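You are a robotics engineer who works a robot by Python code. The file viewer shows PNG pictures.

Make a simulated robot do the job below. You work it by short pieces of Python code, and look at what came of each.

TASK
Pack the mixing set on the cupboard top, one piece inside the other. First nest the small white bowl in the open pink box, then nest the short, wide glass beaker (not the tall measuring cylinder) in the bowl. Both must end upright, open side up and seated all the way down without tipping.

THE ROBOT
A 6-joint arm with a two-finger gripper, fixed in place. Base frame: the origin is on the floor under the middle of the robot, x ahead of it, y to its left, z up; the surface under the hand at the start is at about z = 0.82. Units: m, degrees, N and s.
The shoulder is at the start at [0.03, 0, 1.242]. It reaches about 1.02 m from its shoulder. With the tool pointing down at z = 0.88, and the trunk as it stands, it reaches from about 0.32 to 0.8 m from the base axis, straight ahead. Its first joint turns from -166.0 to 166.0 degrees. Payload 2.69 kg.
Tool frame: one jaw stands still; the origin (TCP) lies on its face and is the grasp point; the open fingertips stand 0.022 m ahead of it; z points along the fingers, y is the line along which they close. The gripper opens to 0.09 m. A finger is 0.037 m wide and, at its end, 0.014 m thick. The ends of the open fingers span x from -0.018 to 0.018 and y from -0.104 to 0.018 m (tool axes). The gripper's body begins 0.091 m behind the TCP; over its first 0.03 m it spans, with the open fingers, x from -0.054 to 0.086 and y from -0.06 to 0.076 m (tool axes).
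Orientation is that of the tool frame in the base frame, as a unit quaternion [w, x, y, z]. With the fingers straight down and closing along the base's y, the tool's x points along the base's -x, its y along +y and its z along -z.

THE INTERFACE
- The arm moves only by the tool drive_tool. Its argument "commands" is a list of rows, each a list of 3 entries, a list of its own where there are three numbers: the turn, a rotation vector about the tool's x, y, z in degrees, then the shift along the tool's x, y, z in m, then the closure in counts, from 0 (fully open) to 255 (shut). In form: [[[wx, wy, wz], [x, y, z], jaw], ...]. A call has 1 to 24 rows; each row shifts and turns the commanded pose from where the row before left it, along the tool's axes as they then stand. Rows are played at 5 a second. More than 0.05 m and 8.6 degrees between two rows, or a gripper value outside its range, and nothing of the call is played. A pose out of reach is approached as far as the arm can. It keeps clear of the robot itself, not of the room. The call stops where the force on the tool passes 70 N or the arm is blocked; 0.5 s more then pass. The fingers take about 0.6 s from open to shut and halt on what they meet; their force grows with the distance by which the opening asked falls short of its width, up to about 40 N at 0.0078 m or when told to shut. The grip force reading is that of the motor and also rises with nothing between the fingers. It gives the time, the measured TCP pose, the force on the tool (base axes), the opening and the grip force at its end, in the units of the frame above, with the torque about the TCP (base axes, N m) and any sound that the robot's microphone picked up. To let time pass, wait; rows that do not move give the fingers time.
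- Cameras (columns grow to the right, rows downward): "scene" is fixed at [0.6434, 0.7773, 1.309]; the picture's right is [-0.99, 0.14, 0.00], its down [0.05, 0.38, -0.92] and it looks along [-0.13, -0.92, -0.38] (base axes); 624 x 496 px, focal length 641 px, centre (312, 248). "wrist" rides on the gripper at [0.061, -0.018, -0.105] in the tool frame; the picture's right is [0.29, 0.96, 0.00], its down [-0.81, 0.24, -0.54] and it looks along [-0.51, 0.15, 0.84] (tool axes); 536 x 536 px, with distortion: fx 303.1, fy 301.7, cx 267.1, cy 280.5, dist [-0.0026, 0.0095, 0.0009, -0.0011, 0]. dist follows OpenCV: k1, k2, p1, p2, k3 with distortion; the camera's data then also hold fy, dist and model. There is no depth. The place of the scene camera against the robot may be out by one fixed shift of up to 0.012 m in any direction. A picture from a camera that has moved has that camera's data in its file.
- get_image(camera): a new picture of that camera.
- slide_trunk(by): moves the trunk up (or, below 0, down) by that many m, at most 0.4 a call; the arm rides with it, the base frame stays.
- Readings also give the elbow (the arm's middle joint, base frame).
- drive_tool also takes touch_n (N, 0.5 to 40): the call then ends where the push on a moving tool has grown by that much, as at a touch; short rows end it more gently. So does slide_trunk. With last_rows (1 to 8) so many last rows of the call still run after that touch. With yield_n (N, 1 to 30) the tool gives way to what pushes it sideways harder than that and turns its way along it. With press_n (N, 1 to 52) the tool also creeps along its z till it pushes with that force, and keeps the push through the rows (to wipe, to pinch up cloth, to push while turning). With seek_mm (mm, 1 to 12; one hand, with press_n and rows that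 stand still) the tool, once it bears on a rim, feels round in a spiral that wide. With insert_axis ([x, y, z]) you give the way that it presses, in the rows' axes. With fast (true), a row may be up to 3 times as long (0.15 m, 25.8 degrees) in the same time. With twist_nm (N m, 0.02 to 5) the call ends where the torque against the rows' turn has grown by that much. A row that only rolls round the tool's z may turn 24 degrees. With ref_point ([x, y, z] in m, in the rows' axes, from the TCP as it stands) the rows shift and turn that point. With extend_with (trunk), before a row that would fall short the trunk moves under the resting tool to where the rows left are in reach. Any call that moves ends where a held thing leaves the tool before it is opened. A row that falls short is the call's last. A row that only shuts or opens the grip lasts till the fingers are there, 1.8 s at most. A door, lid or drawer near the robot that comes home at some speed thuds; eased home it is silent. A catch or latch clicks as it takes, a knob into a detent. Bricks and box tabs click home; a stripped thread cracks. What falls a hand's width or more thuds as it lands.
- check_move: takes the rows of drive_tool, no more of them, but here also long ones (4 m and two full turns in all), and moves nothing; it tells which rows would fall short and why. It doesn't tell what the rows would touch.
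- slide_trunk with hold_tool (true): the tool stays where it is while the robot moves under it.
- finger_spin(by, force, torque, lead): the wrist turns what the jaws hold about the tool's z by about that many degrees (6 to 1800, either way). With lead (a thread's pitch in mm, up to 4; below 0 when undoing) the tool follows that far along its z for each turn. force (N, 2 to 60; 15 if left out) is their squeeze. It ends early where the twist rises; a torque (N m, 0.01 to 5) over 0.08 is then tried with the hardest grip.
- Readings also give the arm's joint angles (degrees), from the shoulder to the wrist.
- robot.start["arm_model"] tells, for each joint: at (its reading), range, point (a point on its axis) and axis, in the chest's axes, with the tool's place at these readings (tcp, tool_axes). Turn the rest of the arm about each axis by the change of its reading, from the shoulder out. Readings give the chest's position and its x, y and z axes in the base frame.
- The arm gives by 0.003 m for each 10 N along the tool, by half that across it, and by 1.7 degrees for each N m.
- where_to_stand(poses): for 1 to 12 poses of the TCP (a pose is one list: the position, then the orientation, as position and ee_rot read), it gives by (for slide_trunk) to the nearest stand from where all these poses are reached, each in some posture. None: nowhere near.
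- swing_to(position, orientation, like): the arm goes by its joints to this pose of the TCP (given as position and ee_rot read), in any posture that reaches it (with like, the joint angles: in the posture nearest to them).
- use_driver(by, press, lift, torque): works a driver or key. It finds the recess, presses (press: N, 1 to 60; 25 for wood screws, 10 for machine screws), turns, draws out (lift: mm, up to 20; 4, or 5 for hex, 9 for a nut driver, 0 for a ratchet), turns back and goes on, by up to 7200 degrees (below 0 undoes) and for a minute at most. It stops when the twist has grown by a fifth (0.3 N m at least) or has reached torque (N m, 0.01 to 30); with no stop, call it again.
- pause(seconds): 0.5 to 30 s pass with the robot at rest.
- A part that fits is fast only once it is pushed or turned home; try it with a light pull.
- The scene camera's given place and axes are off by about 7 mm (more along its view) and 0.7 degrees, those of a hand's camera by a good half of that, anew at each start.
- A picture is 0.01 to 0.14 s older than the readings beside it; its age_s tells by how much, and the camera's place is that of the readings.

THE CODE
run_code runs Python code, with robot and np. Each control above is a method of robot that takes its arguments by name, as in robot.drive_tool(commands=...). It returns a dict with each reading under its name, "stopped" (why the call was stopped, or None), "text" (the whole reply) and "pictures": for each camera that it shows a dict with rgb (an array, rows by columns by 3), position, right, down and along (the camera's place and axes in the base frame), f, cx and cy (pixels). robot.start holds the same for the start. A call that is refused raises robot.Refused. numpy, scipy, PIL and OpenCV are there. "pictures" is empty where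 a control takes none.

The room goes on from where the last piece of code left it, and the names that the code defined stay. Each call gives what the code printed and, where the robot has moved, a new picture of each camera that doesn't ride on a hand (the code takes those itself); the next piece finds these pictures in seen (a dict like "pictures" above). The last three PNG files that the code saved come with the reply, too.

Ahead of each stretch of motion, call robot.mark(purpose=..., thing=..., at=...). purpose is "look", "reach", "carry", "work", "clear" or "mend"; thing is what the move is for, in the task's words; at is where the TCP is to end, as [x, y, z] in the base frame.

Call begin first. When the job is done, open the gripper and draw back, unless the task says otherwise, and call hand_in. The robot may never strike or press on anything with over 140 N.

Request:
begin()

```text
The code runs in /workdir/runs/start0.
t: 0.0
position: [0.5247, 0.1117, 1.1636]
ee_rot: [-0.001, -0.001, 1.0, 0.0]
wrist_force: [0.0, -0.3, 0.5]
moment: [0.03, 0.0, 0.02]
finger_gap: 0.0898
grasp_force: 0.0
joint angles: [-12.9, 21.5, 0.0, 106.8, 0.0, 51.6, 12.9]
elbow: [0.2122, 0.041, 1.6052]
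trunk travel left (down, up): [-0.311, 0.229]
chest position: [0.0028, -0.0001, 1.2415]
chest axes: [[1.0, -0.0004, -0.0028], [0.0004, 1.0, -0.0005], [0.0028, 0.0005, 1.0]]
at 0 s; pictures: scene
```

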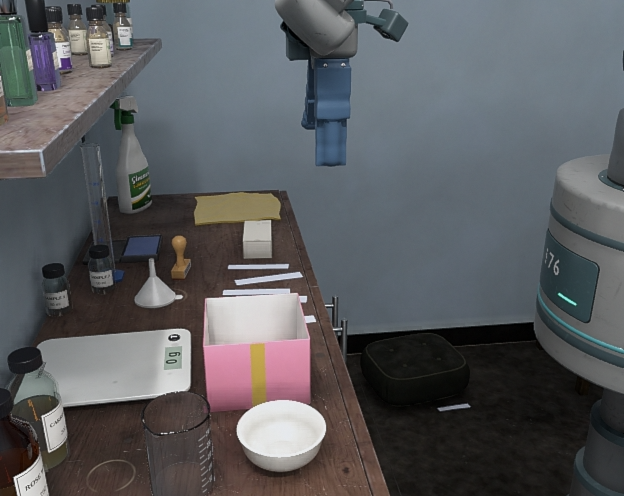

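```python
from PIL import Image
import cv2
print(robot.start.keys())
print(robot.start['arm_model'])
s=robot.get_image(camera='scene'); w=robot.get_image(camera='wrist')
S=s['pictures']['scene']; W0=w['pictures']['wrist']
for p in (S,W0): print({k:v for k,v in p.items() if k!='rgb'})
Image.fromarray(S['rgb']).resize((1248,992),Image.LANCZOS).save('s.png')
Image.fromarray(W0['rgb']).resize((1072,1072),Image.LANCZOS).save('w.png')
```

```text
dict_keys(['stopped', 'text', 't', 'position', 'ee_rot', 'wrist_force', 'moment', 'finger_gap', 'grasp_force', 'joint angles', 'elbow', 'trunk travel left (down, up)', 'chest position', 'chest axes', 'pictures', 'arm_model'])
{'at': [-12.89, 21.54, 0.0, 106.81, -0.04, 51.55, 12.93], 'range': [[-164.0, 164.0], [-84.0, 118.0], [0.0, 0.0], [2.0, 147.0], [-164.0, 164.0], [-115.0, 115.0], [-172.0, 172.0]], 'point': [[0.0271, -0.0005, -0.1724], [0.0266, -0.0006, 0.0007], [0.0698, 0.0093, 0.1141], [0.2066, 0.0406, 0.364], [0.3222, 0.067, 0.321], [0.5173, 0.1116, 0.1636], [0.5176, 0.1117, 0.0936]], 'axis': [[0.0028, 0.0005, -1.0], [-0.223, 0.9748, -0.0001], [0.0, 0.0, 0.0], [-0.223, 0.9748, -0.0001], [0.7662, 0.1752, -0.6183], [-0.2234, 0.9747, -0.0006], [0.0045, 0.0004, -1.0]], 'slides': [False, False, False, False, False, False, False], 'tcp': [0.5183, 0.1117, -0.0744], 'tool_axes': [[-1.0, 0.0004, -0.0045], [0.0004, 1.0, 0.0004], [0.0045, 0.0004, -1.0]]}
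{'position': array([0.6434, 0.7773, 1.309 ]), 'right': array([-0.9902,  0.1394,  0.    ]), 'down': array([ 0.053 ,  0.3769, -0.9248]), 'along': array([-0.1289, -0.9157, -0.3806]), 'f': 640.8, 'cx': 312.0, 'cy': 248.0, 'age_s': 0.018}
{'position': array([0.4642, 0.0948, 1.2691]), 'right': array([-2.869e-01,  9.579e-01,  9.000e-04]), 'down': array([0.8096, 0.242 , 0.5348]), 'along': array([ 0.5121,  0.1541, -0.845 ]), 'f': 303.1, 'cx': 267.1, 'cy': 280.5, 'fy': 301.7, 'dist': array([-0.0026,  0.0095,  0.0009, -0.0011,  0.    ]), 'model': 'radial', 'age_s': 0.044}
at 0 s; pictures: s.png, w.png
```

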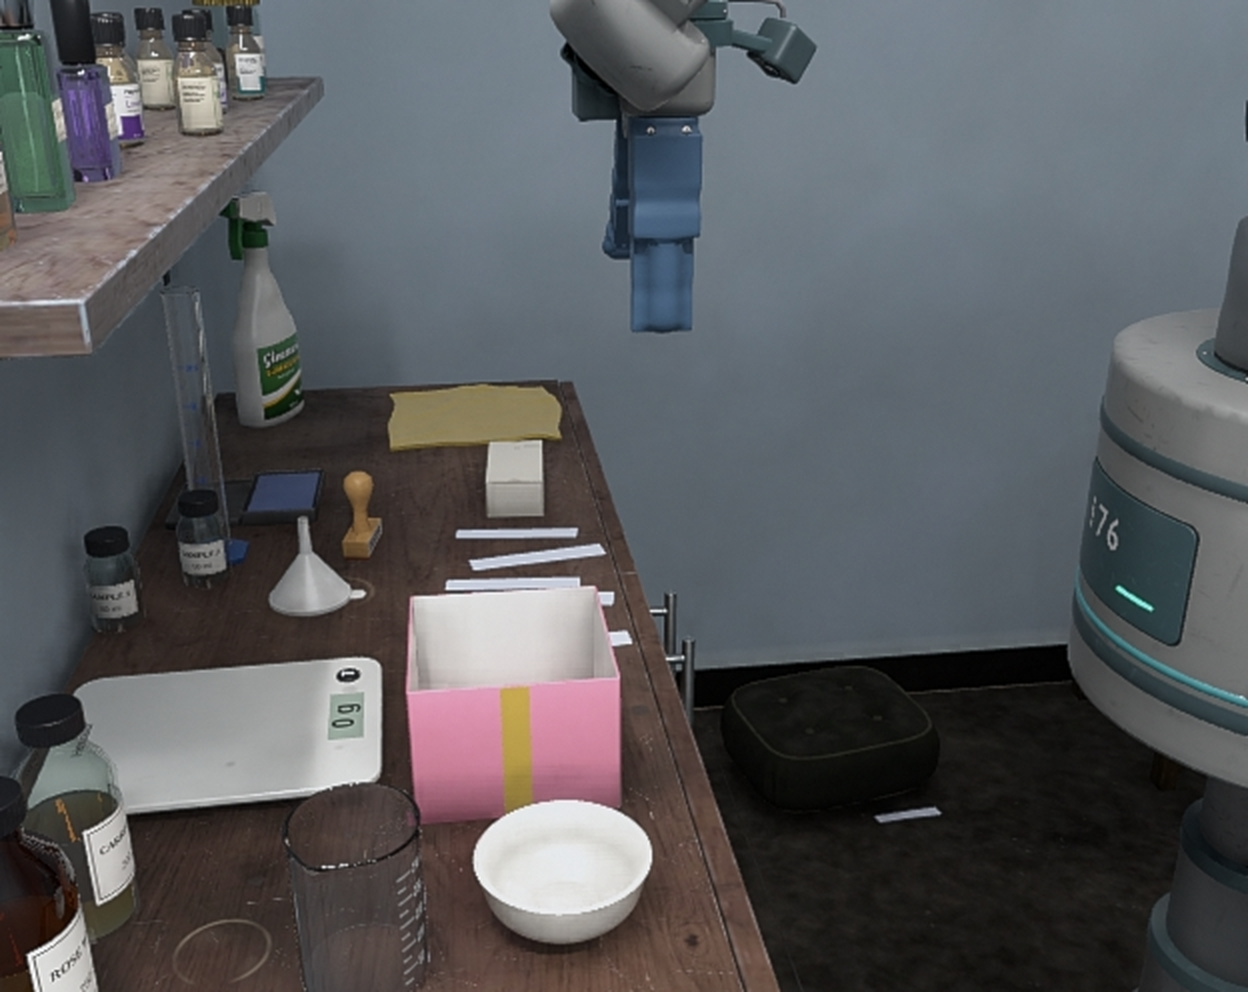

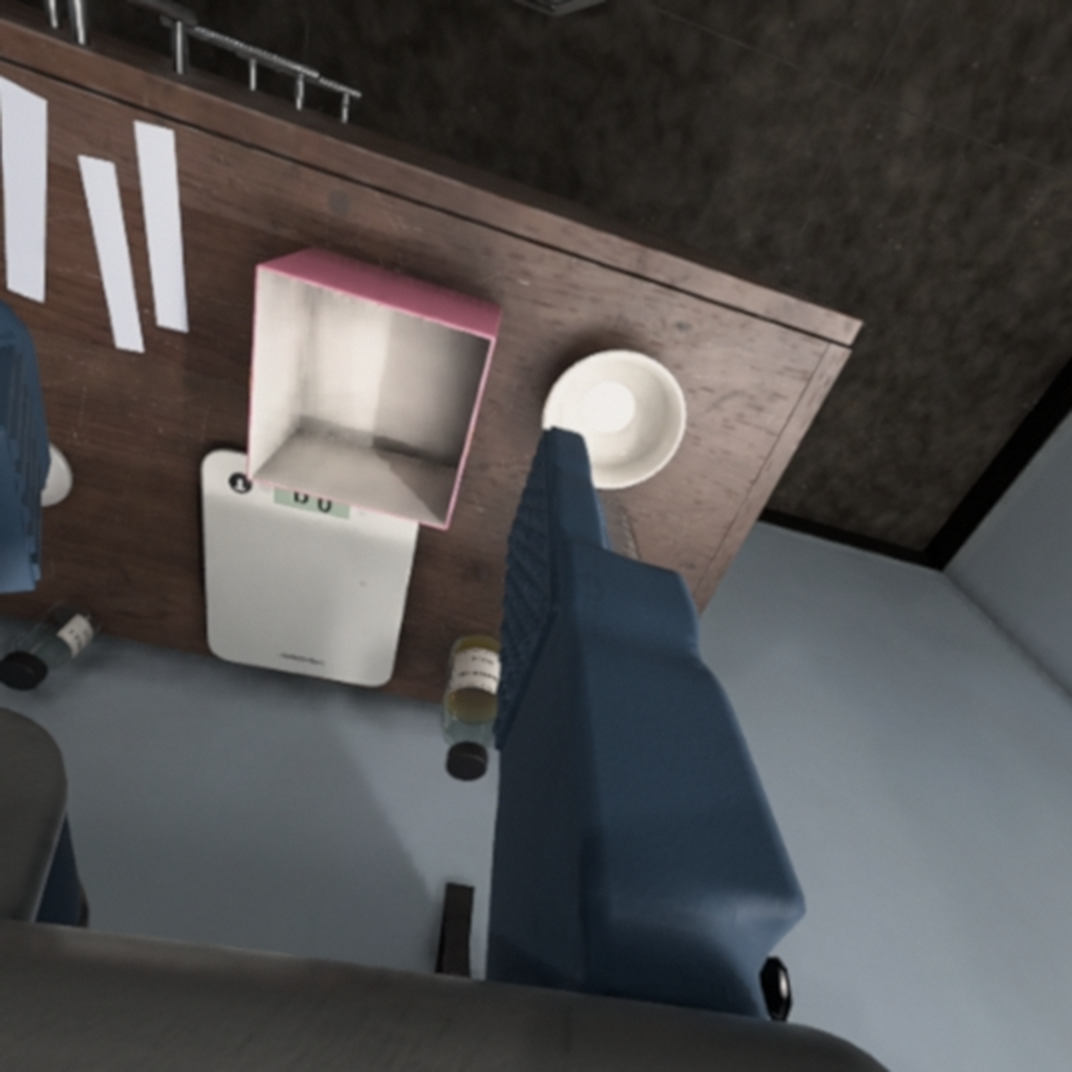

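```python
from scipy.spatial.transform import Rotation as Rot
from scipy.optimize import least_squares
from PIL import ImageDraw
def ray(P,u,v):
    if 'dist' in P:
        K=np.array([[P['f'],0,P['cx']],[0,P['fy'],P['cy']],[0,0,1]])
        x,y=cv2.undistortPoints(np.array([[[u,v]]],float),K,np.array(P['dist']))[0,0]
    else: x,y=(u-P['cx'])/P['f'],(v-P['cy'])/P['f']
    d=x*P['right']+y*P['down']+P['along']; return d/np.linalg.norm(d)
def proj(P,X):
    X=np.atleast_2d(X)-P['position']; c=np.stack([X@P['right'],X@P['down'],X@P['along']],1)
    if 'dist' in P:
        K=np.array([[P['f'],0,P['cx']],[0,P['fy'],P['cy']],[0,0,1]])
        return cv2.projectPoints(c,np.zeros(3),np.zeros(3),K,np.array(P['dist']))[0][:,0]
    return np.stack([P['cx']+P['f']*c[:,0]/c[:,2],P['cy']+P['f']*c[:,1]/c[:,2]],1)
def onz(P,u,v,z):
    d=ray(P,u,v); return P['position']+d*(z-P['position'][2])/d[2]
def tri(obs):
    A=np.zeros((3,3));b=np.zeros(3)
    for P,u,v in obs:
        d=ray(P,u,v);M=np.eye(3)-np.outer(d,d);A+=M;b+=M@P['position']
    X=np.linalg.solve(A,b); return X,[np.round(proj(P,X)[0]-[u,v],1) for P,u,v in obs]
def crop(P,box,k,name,pts=None,grid=20,gain=1):
    x0,y0,x1,y1=box
    a=np.clip(P['rgb'].astype(float)*gain,0,255).astype(np.uint8)
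    im=Image.fromarray(a).crop(box).resize(((x1-x0)*k,(y1-y0)*k),Image.BICUBIC); d=ImageDraw.Draw(im)
    if grid:
        for x in range((x0//grid+1)*grid,x1,grid): d.line([((x-x0+.5)*k,0),((x-x0+.5)*k,8)],fill='yellow'); d.text(((x-x0+.5)*k+2,8),str(x),fill='yellow')
        for y in range((y0//grid+1)*grid,y1,grid): d.line([(0,(y-y0+.5)*k),(8,(y-y0+.5)*k)],fill='yellow'); d.text((10,(y-y0+.5)*k-4),str(y),fill='yellow')
    if pts is not None:
        for u,v in pts:
            X,Y=(u-x0+.5)*k,(v-y0+.5)*k; d.ellipse([X-1.5,Y-1.5,X+1.5,Y+1.5],fill=(0,255,0))
    im.save(name)
crop(S,(130,280,340,496),5,'a.png')
crop(W0,(110,110,360,290),5,'b.png')
for n,a,b in [('FR',(596,587),(258,265)),('NR',(620,678),(497,337)),('NL',(408,692),(447,527)),('FL',(410,597),(247,482)),('NRb',(620,805),(501,306))]:
    print(n,tri([(S,a[0]/2-.5,a[1]/2-.5),(W0,b[0]/2-.5,b[1]/2-.5)]))
```

```text
FR (array([ 0.54747051, -0.03969344,  0.90028134]), [array([1.3, 0.5]), array([-0.7,  1.6])])
NR (array([0.54721808, 0.09519368, 0.90377045]), [array([2.6, 0.7]), array([-1.4,  2.6])])
NL (array([0.67783089, 0.09457524, 0.90407017]), [array([1.6, 0.9]), array([-0.8,  1.4])])
FL (array([ 0.68038334, -0.03819945,  0.90303943]), [array([0.1, 0.1]), array([-0. ,  0.1])])
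NRb (array([0.54687842, 0.0928206 , 0.80803028]), [array([2.6, 0.6]), array([-1.2,  2.2])])
at 0 s; pictures: a.png, b.png
```

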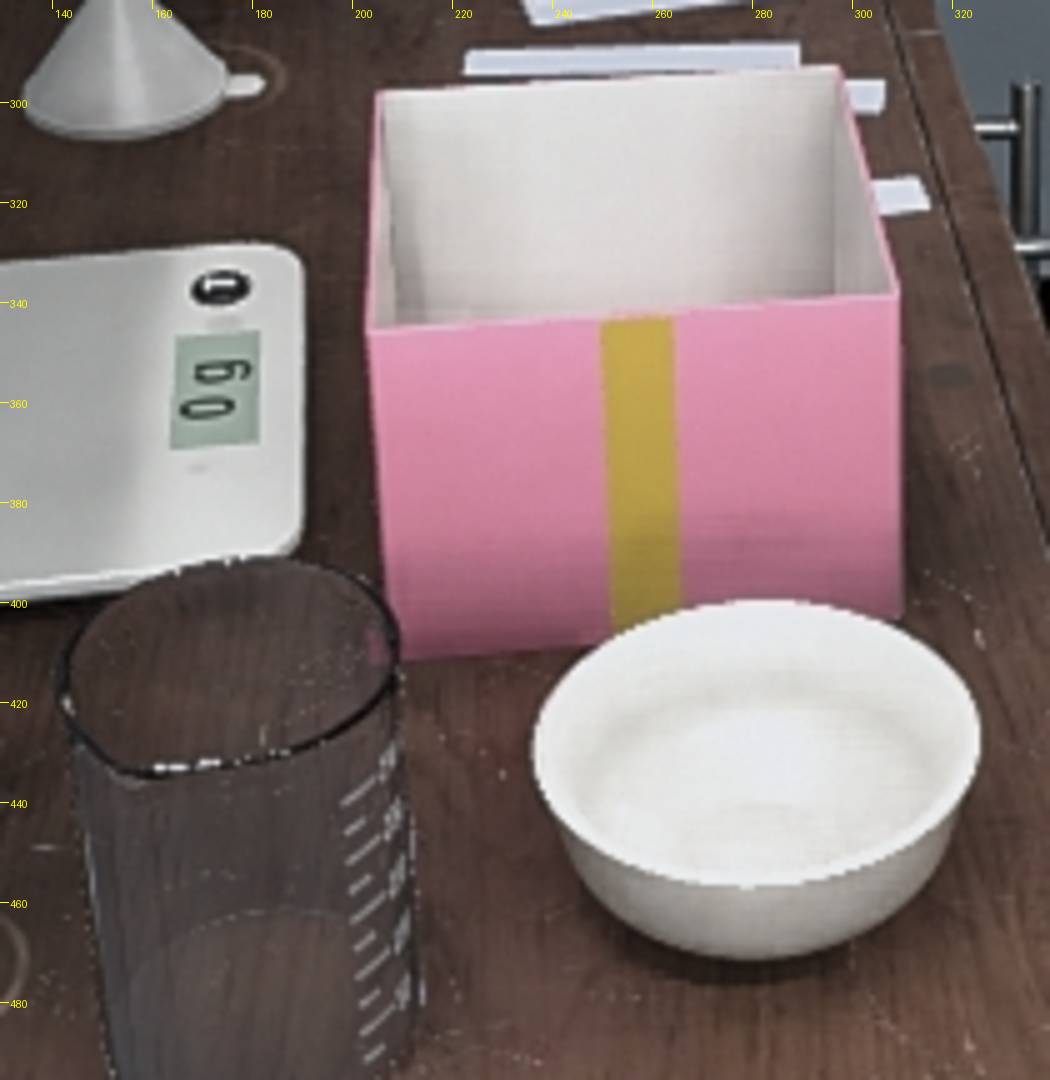

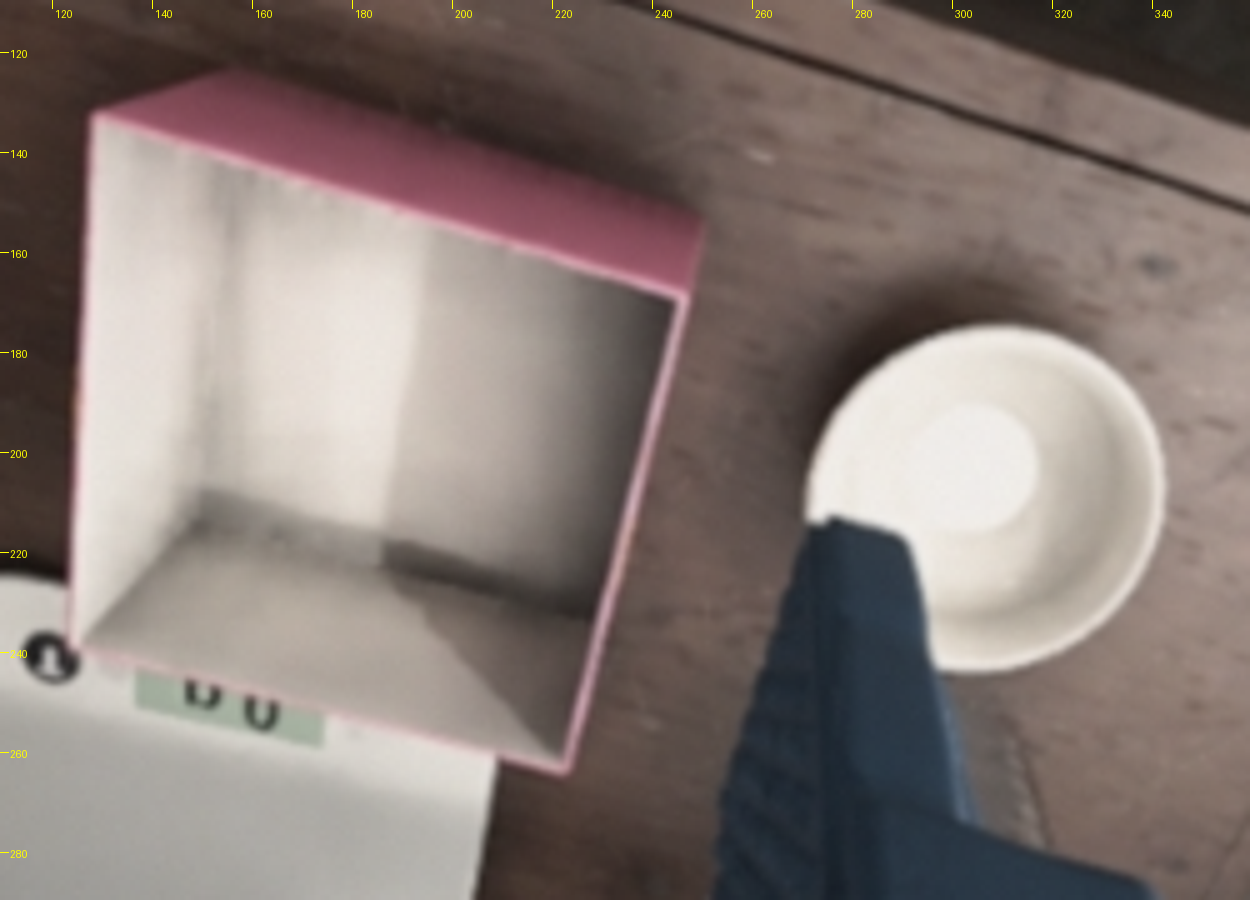

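```python
from scipy.ndimage import map_coordinates, gaussian_filter
def avg(cam,n=6):
    ps=[robot.get_image(camera=cam)['pictures'][cam] for _ in range(n)]
    P=dict(ps[0]); P['rgb']=np.mean([p['rgb'].astype(float) for p in ps],0).round().astype(np.uint8); return P
S=avg('scene'); W0=avg('wrist')
def c2p(pts,box,k): return np.array([[box[0]+x/k-.5,box[1]+y/k-.5] for x,y in pts])
bs=c2p([(534,745),(560,682),(612,636),(680,609),(770,599),(850,609),(903,628),(960,678),(981,735),(962,795),(900,850),(830,878),(750,888),(670,877),(600,846),(552,798)],(130,280),5)
bw=c2p([(806,500),(830,425),(880,367),(940,333),(1000,324),(1070,338),(1130,385),(1165,480),(1145,565),(1100,623),(1040,660),(970,673)],(110,110),5)
def circ_res(P,pts,c,r):
    X=np.array([onz(P,u,v,c[2]) for u,v in pts]); return np.linalg.norm(X[:,:2]-c[:2],axis=1)-r
f=least_squares(lambda p:np.r_[circ_res(S,bs,p[:3],p[3]),circ_res(W0,bw,p[:3],p[3])],[.6,.2,.85,.05]);print(f.x,np.round(f.fun*1000,1))
for z in (.84,.85,.86):
    for P,b in((S,bs),(W0,bw)):
        f=least_squares(lambda p:circ_res(P,b,np.r_[p[:2],z],p[2]),[.6,.2,.05]);print(z,f.x,f.fun.std())
crop(S,(260,0,420,180),6,'a.png',gain=1.4)
crop(W0,(220,190,440,536),3,'b.png',gain=2)
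crop(S,(225,385,340,485),9,'c.png',grid=10)
```

```text
[0.59286619 0.18982479 0.85033702 0.0510933 ] [ 1.7  1.5  1.8  1.  -0.5 -1.5 -2.  -3.8 -3.9 -3.6 -2.5 -1.3 -0.3 -0.
  0.2  0.6 -2.1 -1.   0.7  2.6  3.5  4.4  4.2  3.1  1.2 -0.2 -1.3 -2.3]
0.84 [0.59435043 0.17592734 0.05138146] 0.00045988795010997916
0.84 [0.59229648 0.19380563 0.05250994] 0.00034010803572410227
0.85 [0.59539627 0.18874979 0.0502859 ] 0.000450082236888034
0.85 [0.58931125 0.19149835 0.05128622] 0.0003321819570542319
0.86 [0.5964421  0.20157223 0.04919035] 0.0004402765236662783
0.86 [0.58632601 0.18919106 0.0500625 ] 0.0003242558783843848
at 0 s; pictures: a.png, b.png, c.png
```

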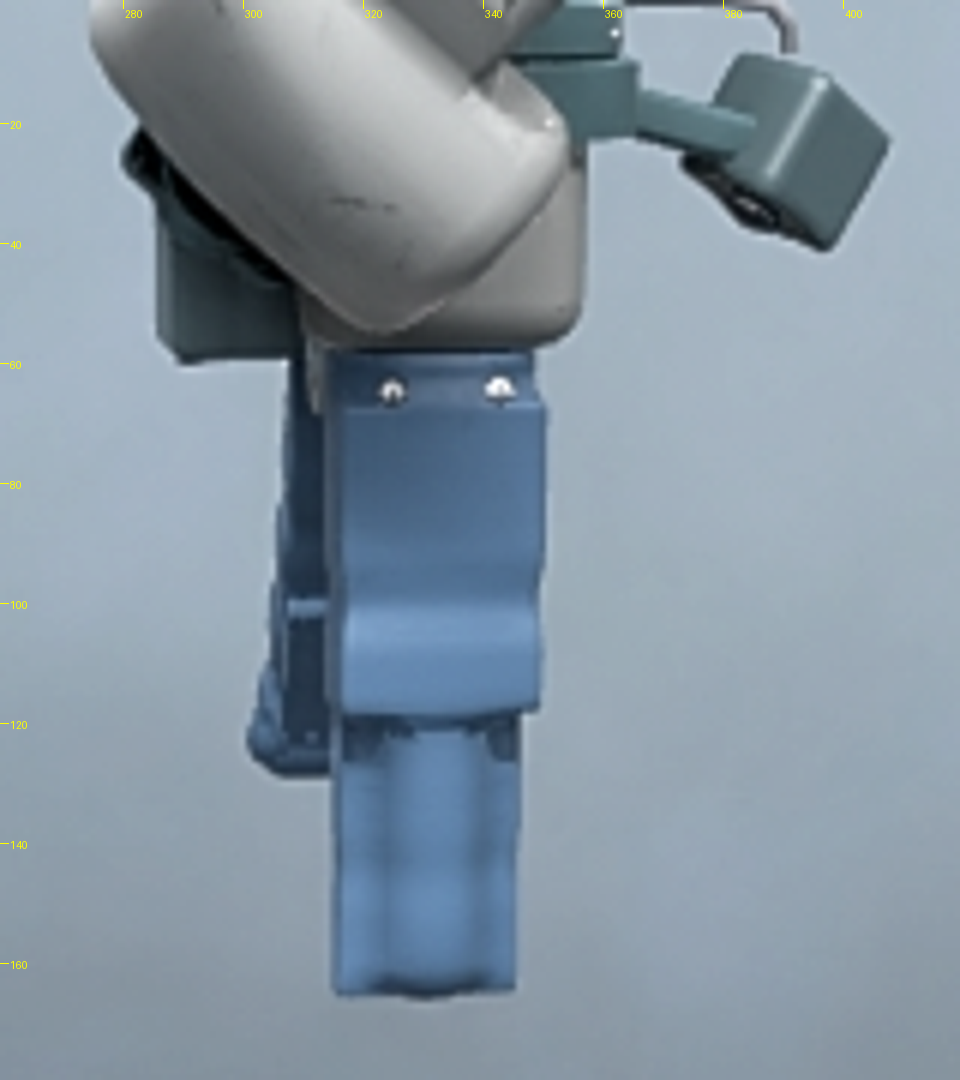

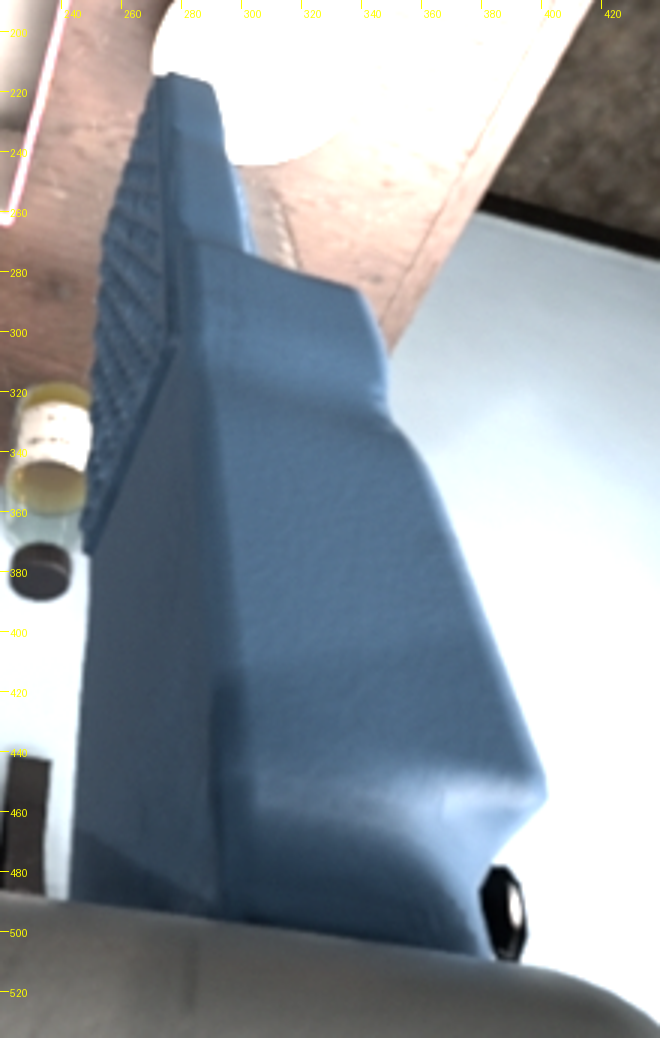

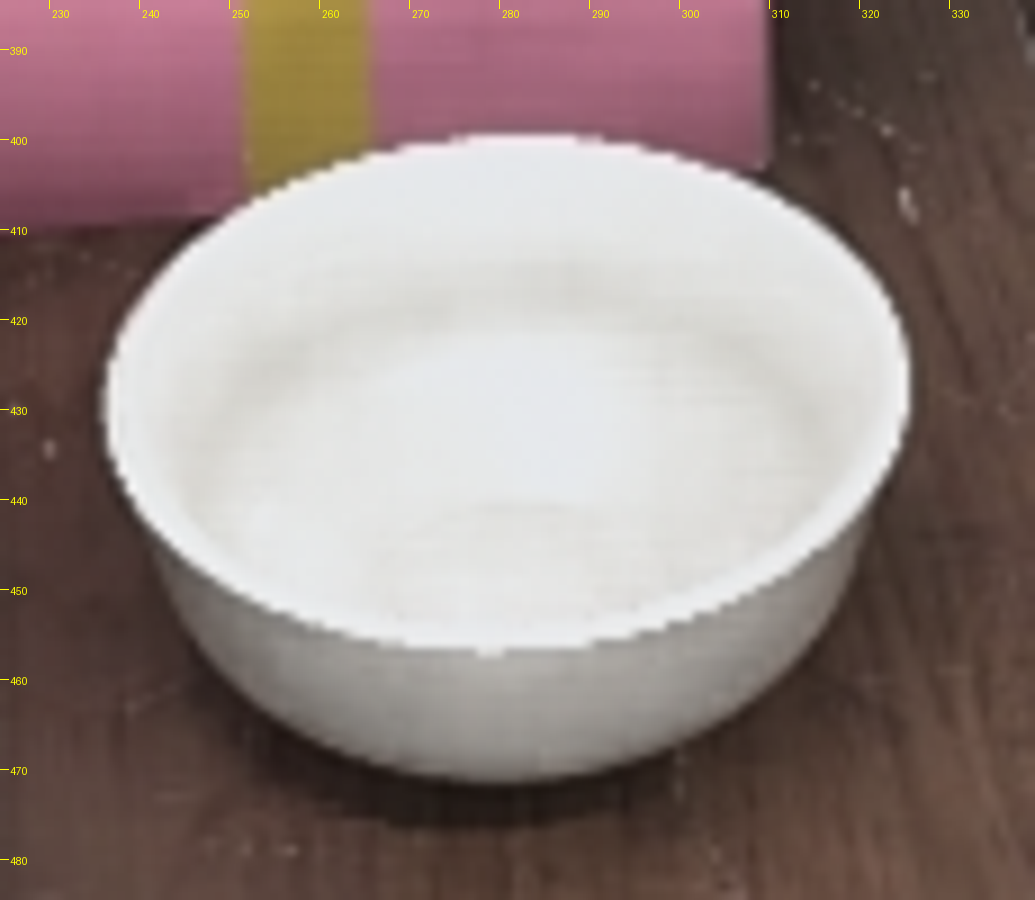

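```python
def Rq(q): return Rot.from_quat([q[1],q[2],q[3],q[0]]).as_matrix()
p0=np.array(robot.start['position']);R0=Rq(robot.start['ee_rot'])
WT=dict(W0); 
for k in('right','down','along'): WT[k]=R0.T@W0[k]
WT['position']=R0.T@(W0['position']-p0); print({k:v for k,v in WT.items() if k!='rgb'})
def onx(P,u,v,x):
    d=ray(P,u,v); return P['position']+d*(x-P['position'][0])/d[0]
for pt in [(160,75),(170,73),(212,85),(222,135),(243,250),(255,255),(190,240),(358,290),(388,360),(388,415),(425,470),(547,795),(478,880),(490,955),(218,915),(168,345),(180,345)]:
    u,v=c2p([pt],(220,190),3)[0]; print(pt,np.round(onx(WT,u,v,.0165)*1000,1),np.round(onx(WT,u,v,.0185)*1000,1))
def ony(P,u,v,y):
    d=ray(P,u,v); return P['position']+d*(y-P['position'][1])/d[1]
for pt,y in [((335,993),.118),((515,990),.118),((425,998),.125),((342,712),.135),((540,712),.135),((342,405),.135),((546,405),.135),((325,350),.125),((260,770),.017),((250,740),.01),((290,605),.04),((370,335),.18)]:
    u,v=c2p([pt],(260,0),6)[0]; print(pt,np.round(R0.T@(ony(S,u,v,y)-p0)*1000,1))
crop(W0,(0,120,140,480),3,'b.png',gain=1.8)
crop(S,(125,380,235,496),9,'c.png',grid=10,gain=2)
```

```text
{'position': array([ 0.06074456, -0.01677876, -0.10537876]), 'right': array([ 2.84984856e-01,  9.58471885e-01, -3.28115144e-04]), 'down': array([-0.80901116,  0.24038139, -0.53641861]), 'along': array([-0.51409615,  0.1530738 ,  0.8439738 ]), 'f': 303.1, 'cx': 267.1, 'cy': 280.5, 'fy': 301.7, 'dist': array([-0.0026,  0.0095,  0.0009, -0.0011,  0.    ]), 'model': 'radial', 'age_s': 0.044}
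(160, 75) [16.5 -0.9 22.9] [18.5 -1.7 17.1]
(170, 73) [16.5  0.6 25. ] [18.5 -0.1 19.1]
(212, 85) [16.5  7.3 25. ] [18.5  6.2 19.1]
(222, 135) [16.5  7.4  6.6] [18.5  6.3  1.5]
(243, 250) [ 16.5   7.4 -23.3] [ 18.5   6.3 -27. ]
(255, 255) [ 16.5   8.7 -23.7] [ 18.5   7.6 -27.4]
(190, 240) [ 16.5   1.5 -24.1] [ 18.5   0.7 -27.7]
(358, 290) [ 16.5  20.1 -25.5] [ 18.5  18.4 -29.1]
(388, 360) [ 16.5  20.6 -37.3] [ 18.5  18.9 -40.4]
(388, 415) [ 16.5  18.5 -45.8] [ 18.5  16.9 -48.5]
(425, 470) [ 16.5  20.2 -51.9] [ 18.5  18.6 -54.3]
(547, 795) [ 16.5  20.4 -77.6] [ 18.5  18.8 -78.9]
(478, 880) [ 16.5  14.3 -82.8] [ 18.5  12.9 -83.8]
(490, 955) [ 16.5  13.8 -86.1] [ 18.5  12.4 -87. ]
(218, 915) [ 16.5  -0.  -86. ] [ 18.5  -0.8 -86.9]
(168, 345) [ 16.5  -1.4 -43.2] [ 18.5  -2.1 -46. ]
(180, 345) [ 16.5  -0.3 -42.8] [ 18.5  -1.  -45.7]
(335, 993) [-22.4   6.3  33. ]
(515, 990) [10.2  6.3 33.7]
(425, 998) [-7.3 13.3 32.6]
(342, 712) [-23.7  23.3 -20.2]
(540, 712) [ 10.3  23.3 -19.2]
(342, 405) [-23.7  23.3 -70.4]
(546, 405) [ 10.2  23.3 -69.7]
(325, 350) [-25.1  13.2 -78. ]
(260, 770) [-22.6 -94.7  13.9]
(250, 740) [ -23.7 -101.7    9.3]
(290, 605) [-19.6 -71.7 -22.4]
(370, 335) [-26.2  68.2 -85.8]
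at 0 s; pictures: b.png, c.png
```

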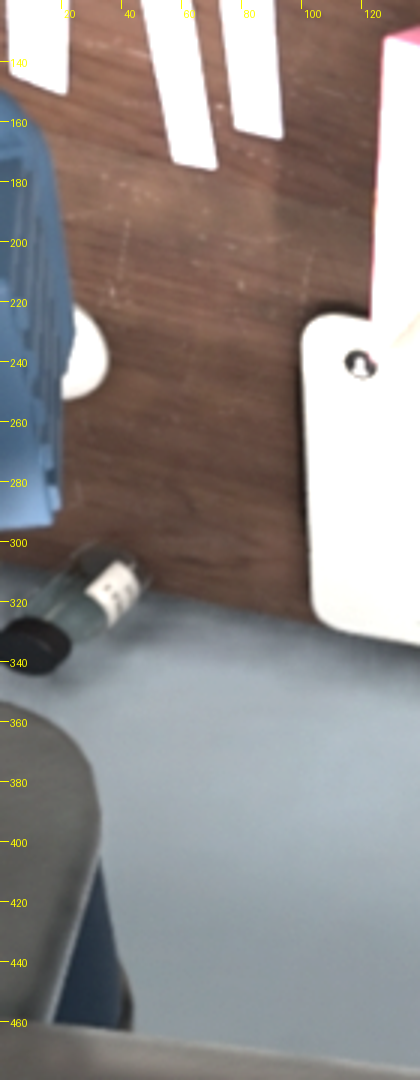

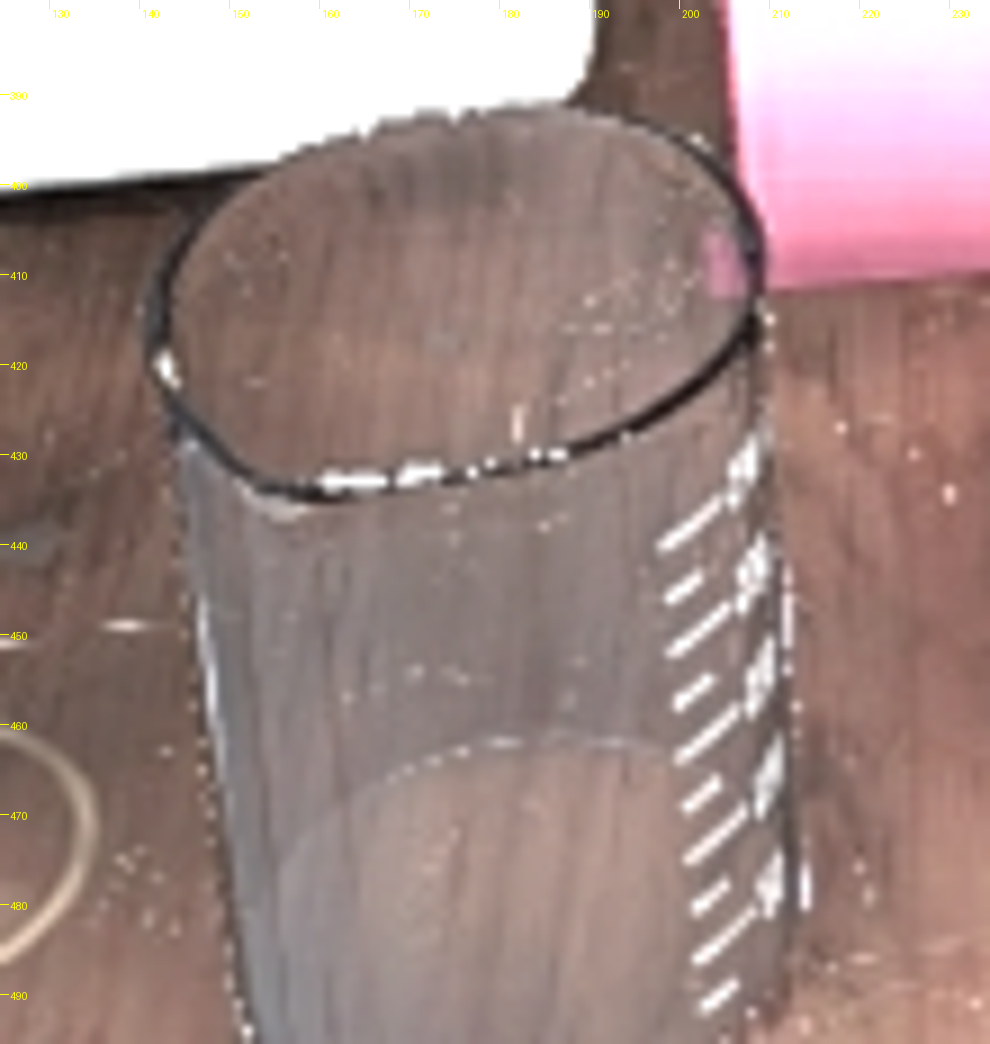

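```python
for pt in [(0,92),(30,118),(50,180),(74,320),(72,350),(62,400),(60,505),(50,522),(0,527),(0,290),(50,500)]:
    u,v=c2p([pt],(0,120),3)[0]; print(pt,np.round(onx(WT,u,v,.0165)*1000,1),np.round(onx(WT,u,v,-.0165)*1000,1))
crop(W0,(0,135,60,305),7,'b.png',gain=2.2,grid=10)
def adj(P,d):
    Q=dict(P); B=np.stack([P['right'],P['down'],P['along']],1); Bn=B@Rot.from_rotvec(d[3:]).as_matrix()
    Q['position']=P['position']+B@d[:3]; Q['right'],Q['down'],Q['along']=Bn.T; return Q
sc=c2p([(839,66),(901,295),(366,332),(377,91),(903,617),(389,660)],(130,280),5)
wc=c2p([(92,114),(688,294),(568,775),(68,648),(707,215),(226,68)],(110,110),5)
def boxpts(b,zt):
    cx,cy,yaw,a,bb,h=b; c,s=np.cos(yaw),np.sin(yaw)
    f=lambda i,j,z:[cx+c*i*a/2-s*j*bb/2,cy+s*i*a/2+c*j*bb/2,z]
    return np.array([f(-1,-1,zt+h),f(-1,1,zt+h),f(1,1,zt+h),f(1,-1,zt+h),f(-1,1,zt),f(1,1,zt),f(-1,-1,zt)])
fs=c2p([(335,993),(515,990),(342,712),(540,712),(342,405),(546,405)],(260,0),6)
fw=c2p([(212,85),(358,290),(547,795),(160,75),(168,345),(82,530)],(220,190),3)
def res(p):
    Sa=adj(S,p[:6]);Wa=adj(W0,p[6:12]);zt=p[12];B=boxpts(p[13:19],zt);bw_=p[19:23]
    w1,w2,z1,z2,z3,y1,y2,z4=p[23:31]
    T=lambda a:np.array(a)@R0.T+p0
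    r=[p[:3]/[.004,.004,.007],p[3:6]/np.radians(.45),p[6:9]/.0025,p[9:12]/np.radians(.25),[(zt-.82)/.004,(z1-.022)/.002]]
    r+=[(proj(Sa,B[:6])-sc).ravel()/.5,(proj(Wa,B[[0,1,2,3,4,6]])-wc).ravel()/.5]
    r+=[circ_res(Sa,bs,bw_[:3],bw_[3])/.0008,circ_res(Wa,bw,bw_[:3],bw_[3]+.0005)/.0008]
    r+=[(proj(Sa,T([[-w1,y1,z1],[w1,y1,z1],[-w2,y2,z2],[w2,y2,z2],[-w2,y2,z3],[w2,y2,z3]]))-fs).ravel()/.8]
    r+=[(proj(Wa,T([[w1,y1,z1],[w2,y2,z2],[w2,y2,z3],[w1,0,z1],[w1,0,z4],[-w1,0,z4]]))-fw).ravel()/3]
    return np.concatenate(r)
x0=np.r_[np.zeros(12),.815,.613,.028,0,.133,.133,.095,.59,.19,.855,.051,.0165,.0175,.023,-.026,-.078,.007,.02,-.043]
F=least_squares(res,x0,x_scale=.001);np.set_printoptions(precision=4,suppress=True,linewidth=150)
sd=np.sqrt(np.diag(np.linalg.inv(F.jac.T@F.jac)))
for n,sl in [('S',slice(0,6)),('W',slice(6,12)),('zt',slice(12,13)),('box',slice(13,19)),('bowl',slice(19,23)),('fing',slice(23,31))]: print(n,F.x[sl],sd[sl])
print(np.round(F.fun,1))
dS=F.x[:6];dW=F.x[6:12];Sa=adj(S,dS);Wa=adj(W0,dW)
```

```text
(0, 92) [  16.5 -100.7    8.9] [ -16.5 -163.4   94.2]
(30, 118) [ 16.5 -94.2   3.7] [ -16.5 -152.    85.1]
(50, 180) [ 16.5 -83.  -10.8] [ -16.5 -132.3   59.8]
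(74, 320) [ 16.5 -65.4 -35.5] [ -16.5 -101.7   16.6]
(72, 350) [ 16.5 -62.8 -39.8] [-16.5 -97.2   9. ]
(62, 400) [ 16.5 -59.4 -46.4] [-16.5 -91.2  -2.5]
(60, 505) [ 16.5 -52.7 -57.3] [-16.5 -79.4 -21.4]
(50, 522) [ 16.5 -52.2 -59. ] [-16.5 -78.5 -24.3]
(0, 527) [ 16.5 -54.1 -60.2] [-16.5 -81.9 -26.6]
(0, 290) [ 16.5 -72.  -33.7] [ -16.5 -113.2   19.7]
(50, 500) [ 16.5 -53.4 -57. ] [-16.5 -80.7 -20.9]
S [ 0.0054 -0.0061 -0.0015  0.0033  0.002  -0.0032] [0.0025 0.0025 0.0051 0.0031 0.0035 0.0026]
W [ 0.0007 -0.0001 -0.0009 -0.0053  0.0008  0.0043] [0.0006 0.001  0.0017 0.0027 0.0034 0.0032]
zt [0.8204] [0.0028]
box [ 0.6078  0.0321 -0.0001  0.1297  0.1299  0.0946] [0.0011 0.0015 0.0041 0.001  0.0011 0.0009]
bowl [0.588  0.1912 0.861  0.0499] [0.001  0.0014 0.0025 0.0004]
fing [ 0.0154  0.0171  0.024  -0.0277 -0.0785  0.0085  0.0209 -0.0393] [0.0005 0.0004 0.0014 0.0016 0.0016 0.0014 0.0009 0.0019]
[ 1.3 -1.5 -0.2  0.4  0.2 -0.4  0.3 -0.  -0.4 -1.2  0.2  1.   0.1  1.  -0.  -0.7  0.3  0.4  0.5  0.2 -0.9  0.3 -0.8  0.1  0.4 -0.4 -0.4 -0.8  0.2
 -0.2 -0.  -0.5 -0.2  0.6 -0.4  0.8  1.1 -0.1  0.  -0.3  0.7  0.8  0.3  0.4  0.6 -0.7 -0.5 -0.4  0.2  0.9  1.2  0.5 -0.3 -0.8 -0.4 -0.9 -0.7  0.2
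  0.2  0.4 -0.1 -0.4 -0.8 -0.6 -0.1  0.3  0.9  0.2 -1.  -0.4 -0.   0.7 -0.  -0.4  0.3 -0.1  0.3 -0.7 -0.1  0.9  0.4  0.4 -0.3 -0.4 -0.3  0.3  0.1
 -2.   0.3  1.8]
at 0 s; pictures: b.png
```

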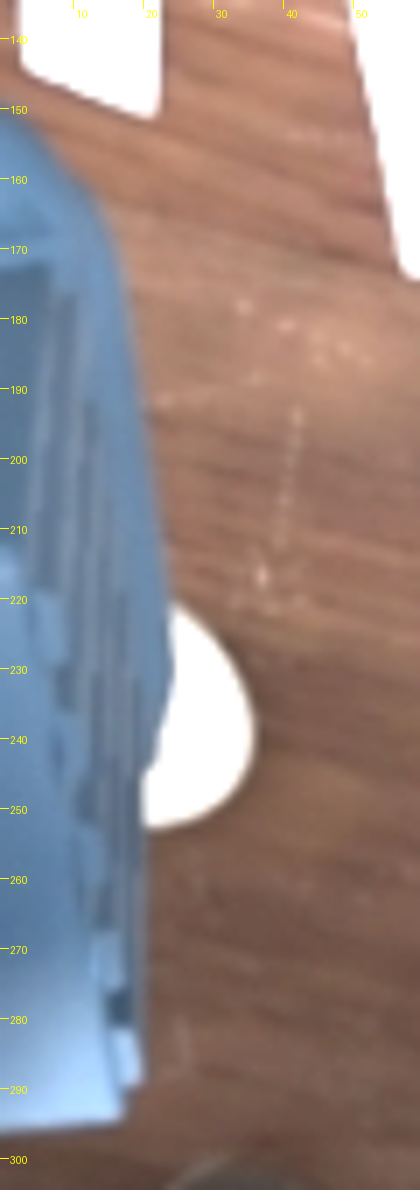

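```python
bowl=F.x[19:23].copy(); box=F.x[13:19].copy(); zt=F.x[12]
sil=c2p([(153,540),(165,585),(190,640),(230,692),(280,730),(350,763),(430,781),(500,786),(570,781),(650,760),(720,726),(790,670),(835,612),(860,560),(873,515)],(225,385),9)
for z in np.arange(.860,.819,-.003):
    X=np.array([onz(Sa,u,v,z) for u,v in sil]); r=np.linalg.norm(X[:,:2]-bowl[:2],axis=1); print(round(z,3),np.round(r*1000,1))
# inner flat floor
fl=c2p([(940,410),(975,403),(1010,415),(1032,440),(1038,470),(1028,502),(1000,525),(965,532),(908,460)],(110,110),5)
for z in (.822,.825,.828):
    f=least_squares(lambda p:circ_res(Wa,fl,np.r_[p[:2],z],p[2]),[.6,.2,.02]);print(z,f.x, onz(Sa,281,440.5,z))
bk=c2p([(160,310),(178,255),(215,208),(290,157),(370,130),(455,115),(540,108),(620,115),(690,145),(735,195),(757,260),(745,325),(700,380),(640,422),(560,455),(475,472),(163,365)],(125,380),9)
bb=c2p([(350,797),(400,771),(460,752),(505,742),(560,738),(615,741),(665,750),(285,870)],(125,380),9)
for z in (.905,.91,.915,.92):
    f=least_squares(lambda p:circ_res(Sa,bk,np.r_[p[:2],z],p[2]),[.7,.28,.035]);print(z,f.x,f.fun.std())
for z in (.821,.824):
    f=least_squares(lambda p:circ_res(Sa,bb,np.r_[p[:2],z],.031),[.7,.28]);print(z,f.x,f.fun.std())
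def enh(P,lo,hi):
    Q=dict(P);Q['rgb']=np.clip((P['rgb'].astype(float)-lo)/(hi-lo)*255,0,255).astype(np.uint8);return Q
crop(enh(S,200,240),(225,385,340,485),8,'a.png',grid=10)
crop(enh(W0,150,245),(260,165,355,255),9,'b.png',grid=10)
for n,u,v in [('shelf front top',42,150),('shelf far',161,39)]:
    print(n,[onz(Sa,u,v,z) for z in (1.15,1.2,1.25)])
print('shelf corner',tri([(Sa,42,150),(Wa,236,443)]))
print('bottle cap',tri([(Sa,25,355),(Wa,233,381)]))
```

```text
0.86 [51.1 54.6 59.2 63.8 66.9 69.7 71.1 71.7 71.5 69.9 67.2 62.7 58.2 54.2 51.1]
0.857 [49.5 52.5 56.7 60.9 63.9 66.4 67.8 68.3 68.1 66.6 64.1 59.8 55.6 52.1 49.4]
0.854 [48.  50.6 54.3 58.1 60.8 63.2 64.4 64.9 64.7 63.3 60.9 57.  53.2 50.2 48. ]
0.851 [46.9 48.8 52.  55.4 57.8 60.  61.  61.5 61.3 60.  57.8 54.2 51.  48.5 46.9]
0.848 [46.  47.3 49.9 52.8 54.9 56.8 57.7 58.1 57.9 56.7 54.7 51.6 48.8 47.  46. ]
0.845 [45.4 46.1 47.9 50.3 52.  53.6 54.4 54.7 54.5 53.4 51.7 49.  46.9 45.7 45.4]
0.842 [45.  45.1 46.2 47.9 49.2 50.5 51.  51.3 51.2 50.2 48.7 46.6 45.2 44.7 45.1]
0.839 [45.  44.3 44.6 45.7 46.5 47.4 47.7 47.9 47.8 47.  45.8 44.3 43.7 44.  45.1]
0.836 [45.3 43.9 43.3 43.6 43.9 44.3 44.4 44.5 44.4 43.8 43.  42.2 42.5 43.6 45.4]
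0.833 [45.9 43.8 42.3 41.8 41.5 41.4 41.1 41.1 41.  40.7 40.3 40.3 41.5 43.5 46. ]
0.83 [46.8 43.9 41.5 40.1 39.2 38.5 37.8 37.7 37.7 37.6 37.7 38.7 40.8 43.7 46.9]
0.827 [47.9 44.4 41.1 38.8 37.  35.7 34.6 34.3 34.3 34.6 35.3 37.3 40.5 44.2 48. ]
0.824 [49.3 45.2 41.  37.7 35.1 33.  31.4 30.9 31.  31.6 33.  36.1 40.4 45.  49.4]
0.821 [50.9 46.2 41.1 36.9 33.5 30.5 28.2 27.5 27.7 28.8 31.  35.3 40.7 46.  51.1]
0.822 [0.5892 0.1922 0.02  ] [0.5866 0.1673 0.822 ]
0.825 [0.5883 0.1915 0.0199] [0.5869 0.171  0.825 ]
0.828 [0.5875 0.1909 0.0198] [0.5872 0.1747 0.828 ]
0.905 [0.6994 0.2084 0.0348] 0.0005505187672482519
0.91 [0.6986 0.2154 0.0343] 0.0005438083794566442
0.915 [0.6979 0.2223 0.0339] 0.0005370979916651856
0.92 [0.6971 0.2292 0.0335] 0.000530387603873865
0.821 [0.6985 0.2181] 0.00036056649267782664
0.824 [0.6981 0.2217] 0.00036317117156591666
shelf front top [array([0.8318, 0.0586, 1.15  ]), array([0.7731, 0.2761, 1.2   ]), array([0.7145, 0.4936, 1.25  ])]
shelf far [array([ 0.8245, -1.5419,  1.15  ]), array([ 0.768, -0.84 ,  1.2  ]), array([ 0.7116, -0.1381,  1.25  ])]
shelf corner (array([0.7871, 0.1501, 1.1347]), [array([27.3, 36.2]), array([-10.9,  48.4])])
bottle cap (array([0.8548, 0.1561, 0.953 ]), [array([0.5, 0.5]), array([-0.2,  0.4])])
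at 0 s; pictures: a.png, b.png
```

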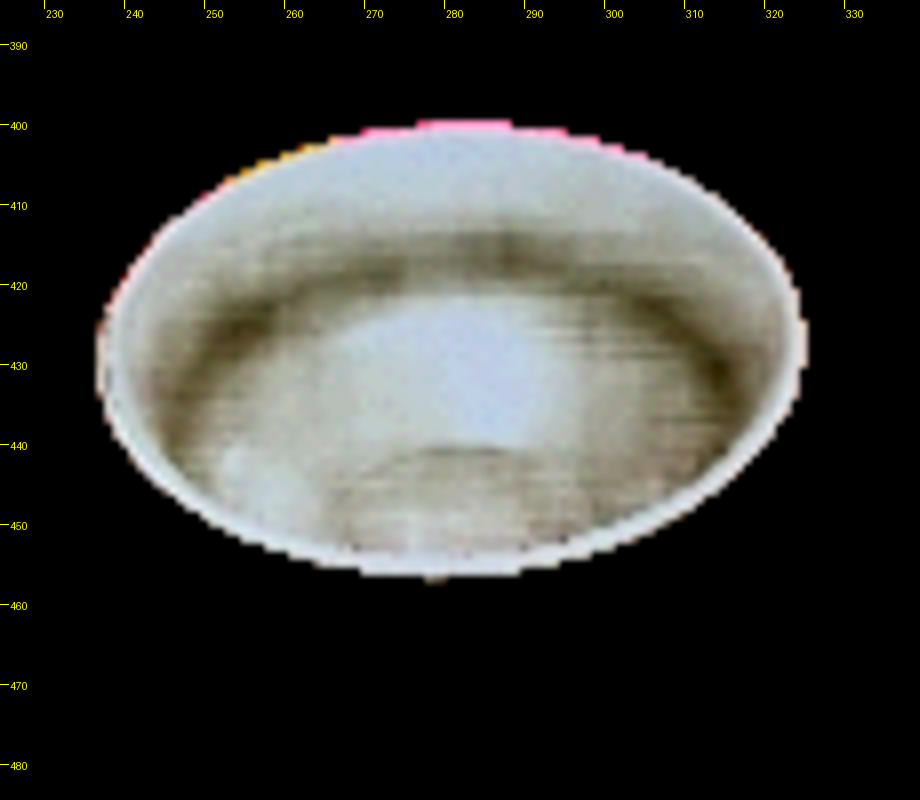

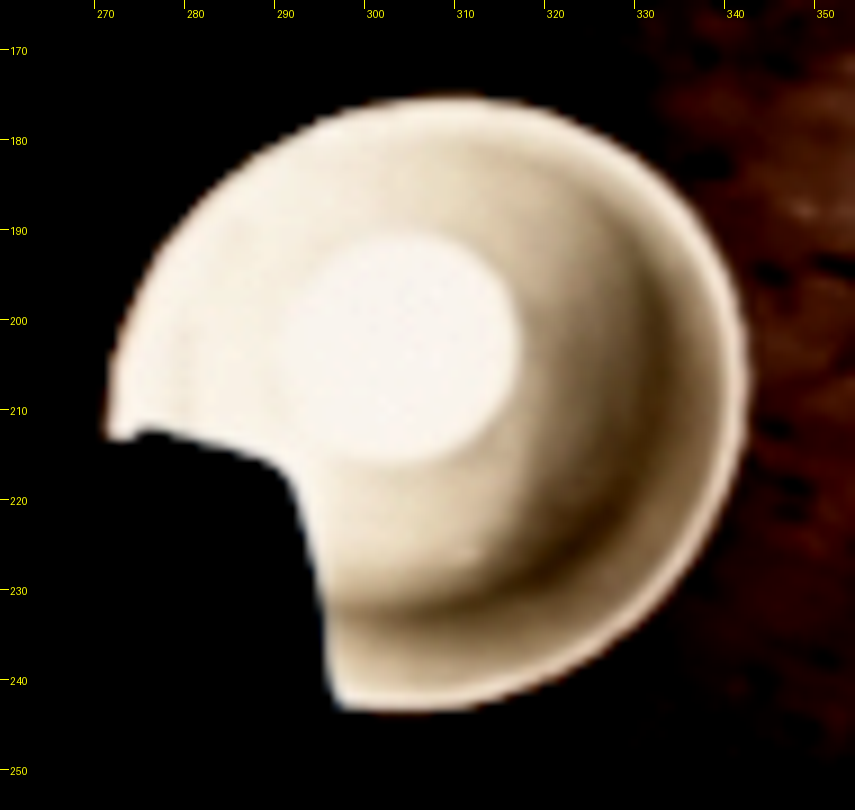

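```python
from scipy.interpolate import CubicSpline
def toolR(az,tilt):
    # az: heading of the tool's +y (back of the fixed finger); tilt: body leans that way
    a,t=np.radians(az),np.radians(tilt); e=np.array([np.cos(a),np.sin(a),0]); up=np.array([0,0,1.])
    z=-(np.cos(t)*up+np.sin(t)*e); y=np.cos(t)*e-np.sin(t)*up
    return np.stack([np.cross(y,z),y,z],1)
def quat(R): q=Rot.from_matrix(R).as_quat(); return [q[3],q[0],q[1],q[2]]
def J(gap): return int(round(np.clip(255*(1-gap/.09),0,255)))
st={'p':p0.copy(),'R':R0.copy(),'j':0}
def rows_of(poses):
    p,R=st['p'],st['R'];rows=[]
    for q,Q,j in poses:
        rows.append([np.degrees(Rot.from_matrix(R.T@Q).as_rotvec()).tolist(),(R.T@(q-p)).tolist(),int(round(j))]);p,R=q,Q
    return rows
def bez(ctrl,R1,j1,n,rot=(0,1),jw=(0,1),ease=True):
    C=np.array([st['p']]+[np.array(c,float) for c in ctrl]);from math import comb
    m=len(C)-1;t=np.linspace(0,1,400);B=sum(comb(m,i)*((1-t)**(m-i)*t**i)[:,None]*C[i] for i in range(m+1))
    L=np.r_[0,np.cumsum(np.linalg.norm(np.diff(B,axis=0),axis=1))];L=L/L[-1] if L[-1]>1e-9 else t
    rv=Rot.from_matrix(st['R'].T@R1).as_rotvec();out=[]
    for k in range(1,n+1):
        u=k/n; s=(.25*u+.75*(3*u*u-2*u**3)) if ease else u
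        fr=np.clip((s-rot[0])/(rot[1]-rot[0]),0,1);fj=np.clip((s-jw[0])/(jw[1]-jw[0]),0,1)
        out.append((np.array([np.interp(s,L,B[:,i]) for i in range(3)]),st['R']@Rot.from_rotvec(rv*fr).as_matrix(),st['j']+(j1-st['j'])*fj))
    return out
def play(poses,**kw):
    global last
    last=robot.drive_tool(commands=rows_of(poses),**kw); print(last['text'])
    pm,Rm=np.array(last['position']),Rq(last['ee_rot'])
    print('off aim mm',np.round((pm-poses[-1][0])*1000,1),'deg',np.round(np.degrees(Rot.from_matrix(Rm@poses[-1][1].T).as_rotvec()),2))
    if last['stopped']: st.update(p=pm,R=Rm,j=poses[-1][2])
    else: st.update(p=poses[-1][0],R=poses[-1][1],j=poses[-1][2])
    return last
AZ=135; e=np.array([np.cos(np.radians(AZ)),np.sin(np.radians(AZ)),0])
Rg=toolR(AZ,16)
lip=np.r_[bowl[:2],.860]+e*bowl[3]
g=lip-Rg[:,2]*.004
pre=g-Rg[:,2]*.055+Rg[:,1]*.005
P1=bez([pre-Rg[:,2]*.10,pre],Rg,J(.035),11,rot=(0,.9),jw=(0,.9))
print(g,pre)
print(robot.check_move(commands=rows_of(P1))['text'])
print(robot.where_to_stand(poses=[list(g)+quat(Rg),[.58,.06,.87]+quat(toolR(AZ,9)),[.674,.244,.91]+quat(toolR(AZ,0)),[.66,.22,1.03]+quat(toolR(AZ,0)),[.59,.05,.92]+quat(toolR(AZ,0))])['text'])
print('spout',onz(Sa,156,434,.914))
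```

```text
[0.5519 0.2273 0.8638] [0.5378 0.2414 0.9153]
every row is in reach
by: 0.0
spout [0.715  0.2552 0.914 ]
at 0 s; pictures: scene
```

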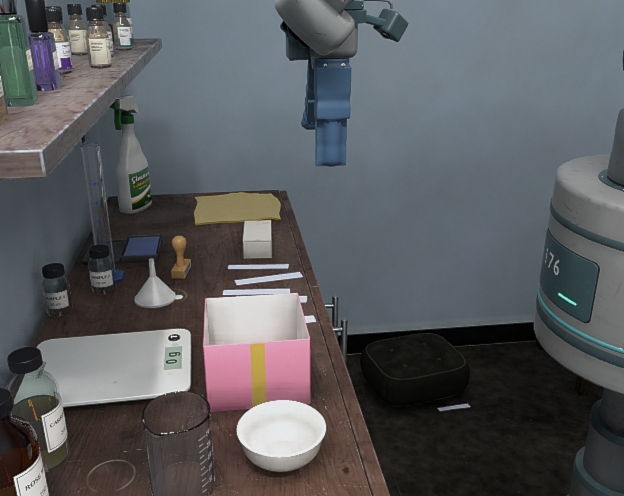

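```python
robot.mark(purpose='reach',thing='small white bowl',at=g.tolist())
play(P1)
S1=avg('scene');W1=avg('wrist');p1,R1=np.array(last['position']),Rq(last['ee_rot'])
def circle(c,r,n=36,R=np.eye(3)):
    a=np.linspace(0,2*np.pi,n,endpoint=False);return np.array(c)+np.stack([r*np.cos(a),r*np.sin(a),0*a],1)@R.T
pts=np.vstack([circle(bowl[:3],bowl[3]),boxpts(box,zt),circle([.698,.221,.914],.034)])
crop(W1,(0,0,536,536),2,'w.png',pts=proj(adj(W1,dW),pts),grid=50)
crop(S1,(200,220,440,490),4,'s.png',gain=1.3)
```

```text
t: 3.4
position: [0.5388, 0.2419, 0.9171]
ee_rot: [0.053, -0.376, 0.916, -0.131]
wrist_force: [0.5, 0.5, -0.1]
moment: [0.03, -0.05, 0.02]
finger_gap: 0.0355
grasp_force: 0.1
joint angles: [-32.0, 51.1, 0.0, 102.6, -36.1, 27.3, 19.9]
elbow: [0.3175, 0.1815, 1.4656]
joints allow a turn about the tool's z of: [150.0, -190.0]
trunk travel left (down, up): [-0.311, 0.229]
chest position: [0.0035, 0.0016, 1.2415]
chest axes: [[1.0, 0.0, -0.0031], [0.0, 1.0, -0.0016], [0.0031, 0.0016, 1.0]]
off aim mm [1.  0.5 1.8] deg [-0.23 -0.11 -0.38]
at 3 s; pictures: scene, w.png, s.png
```

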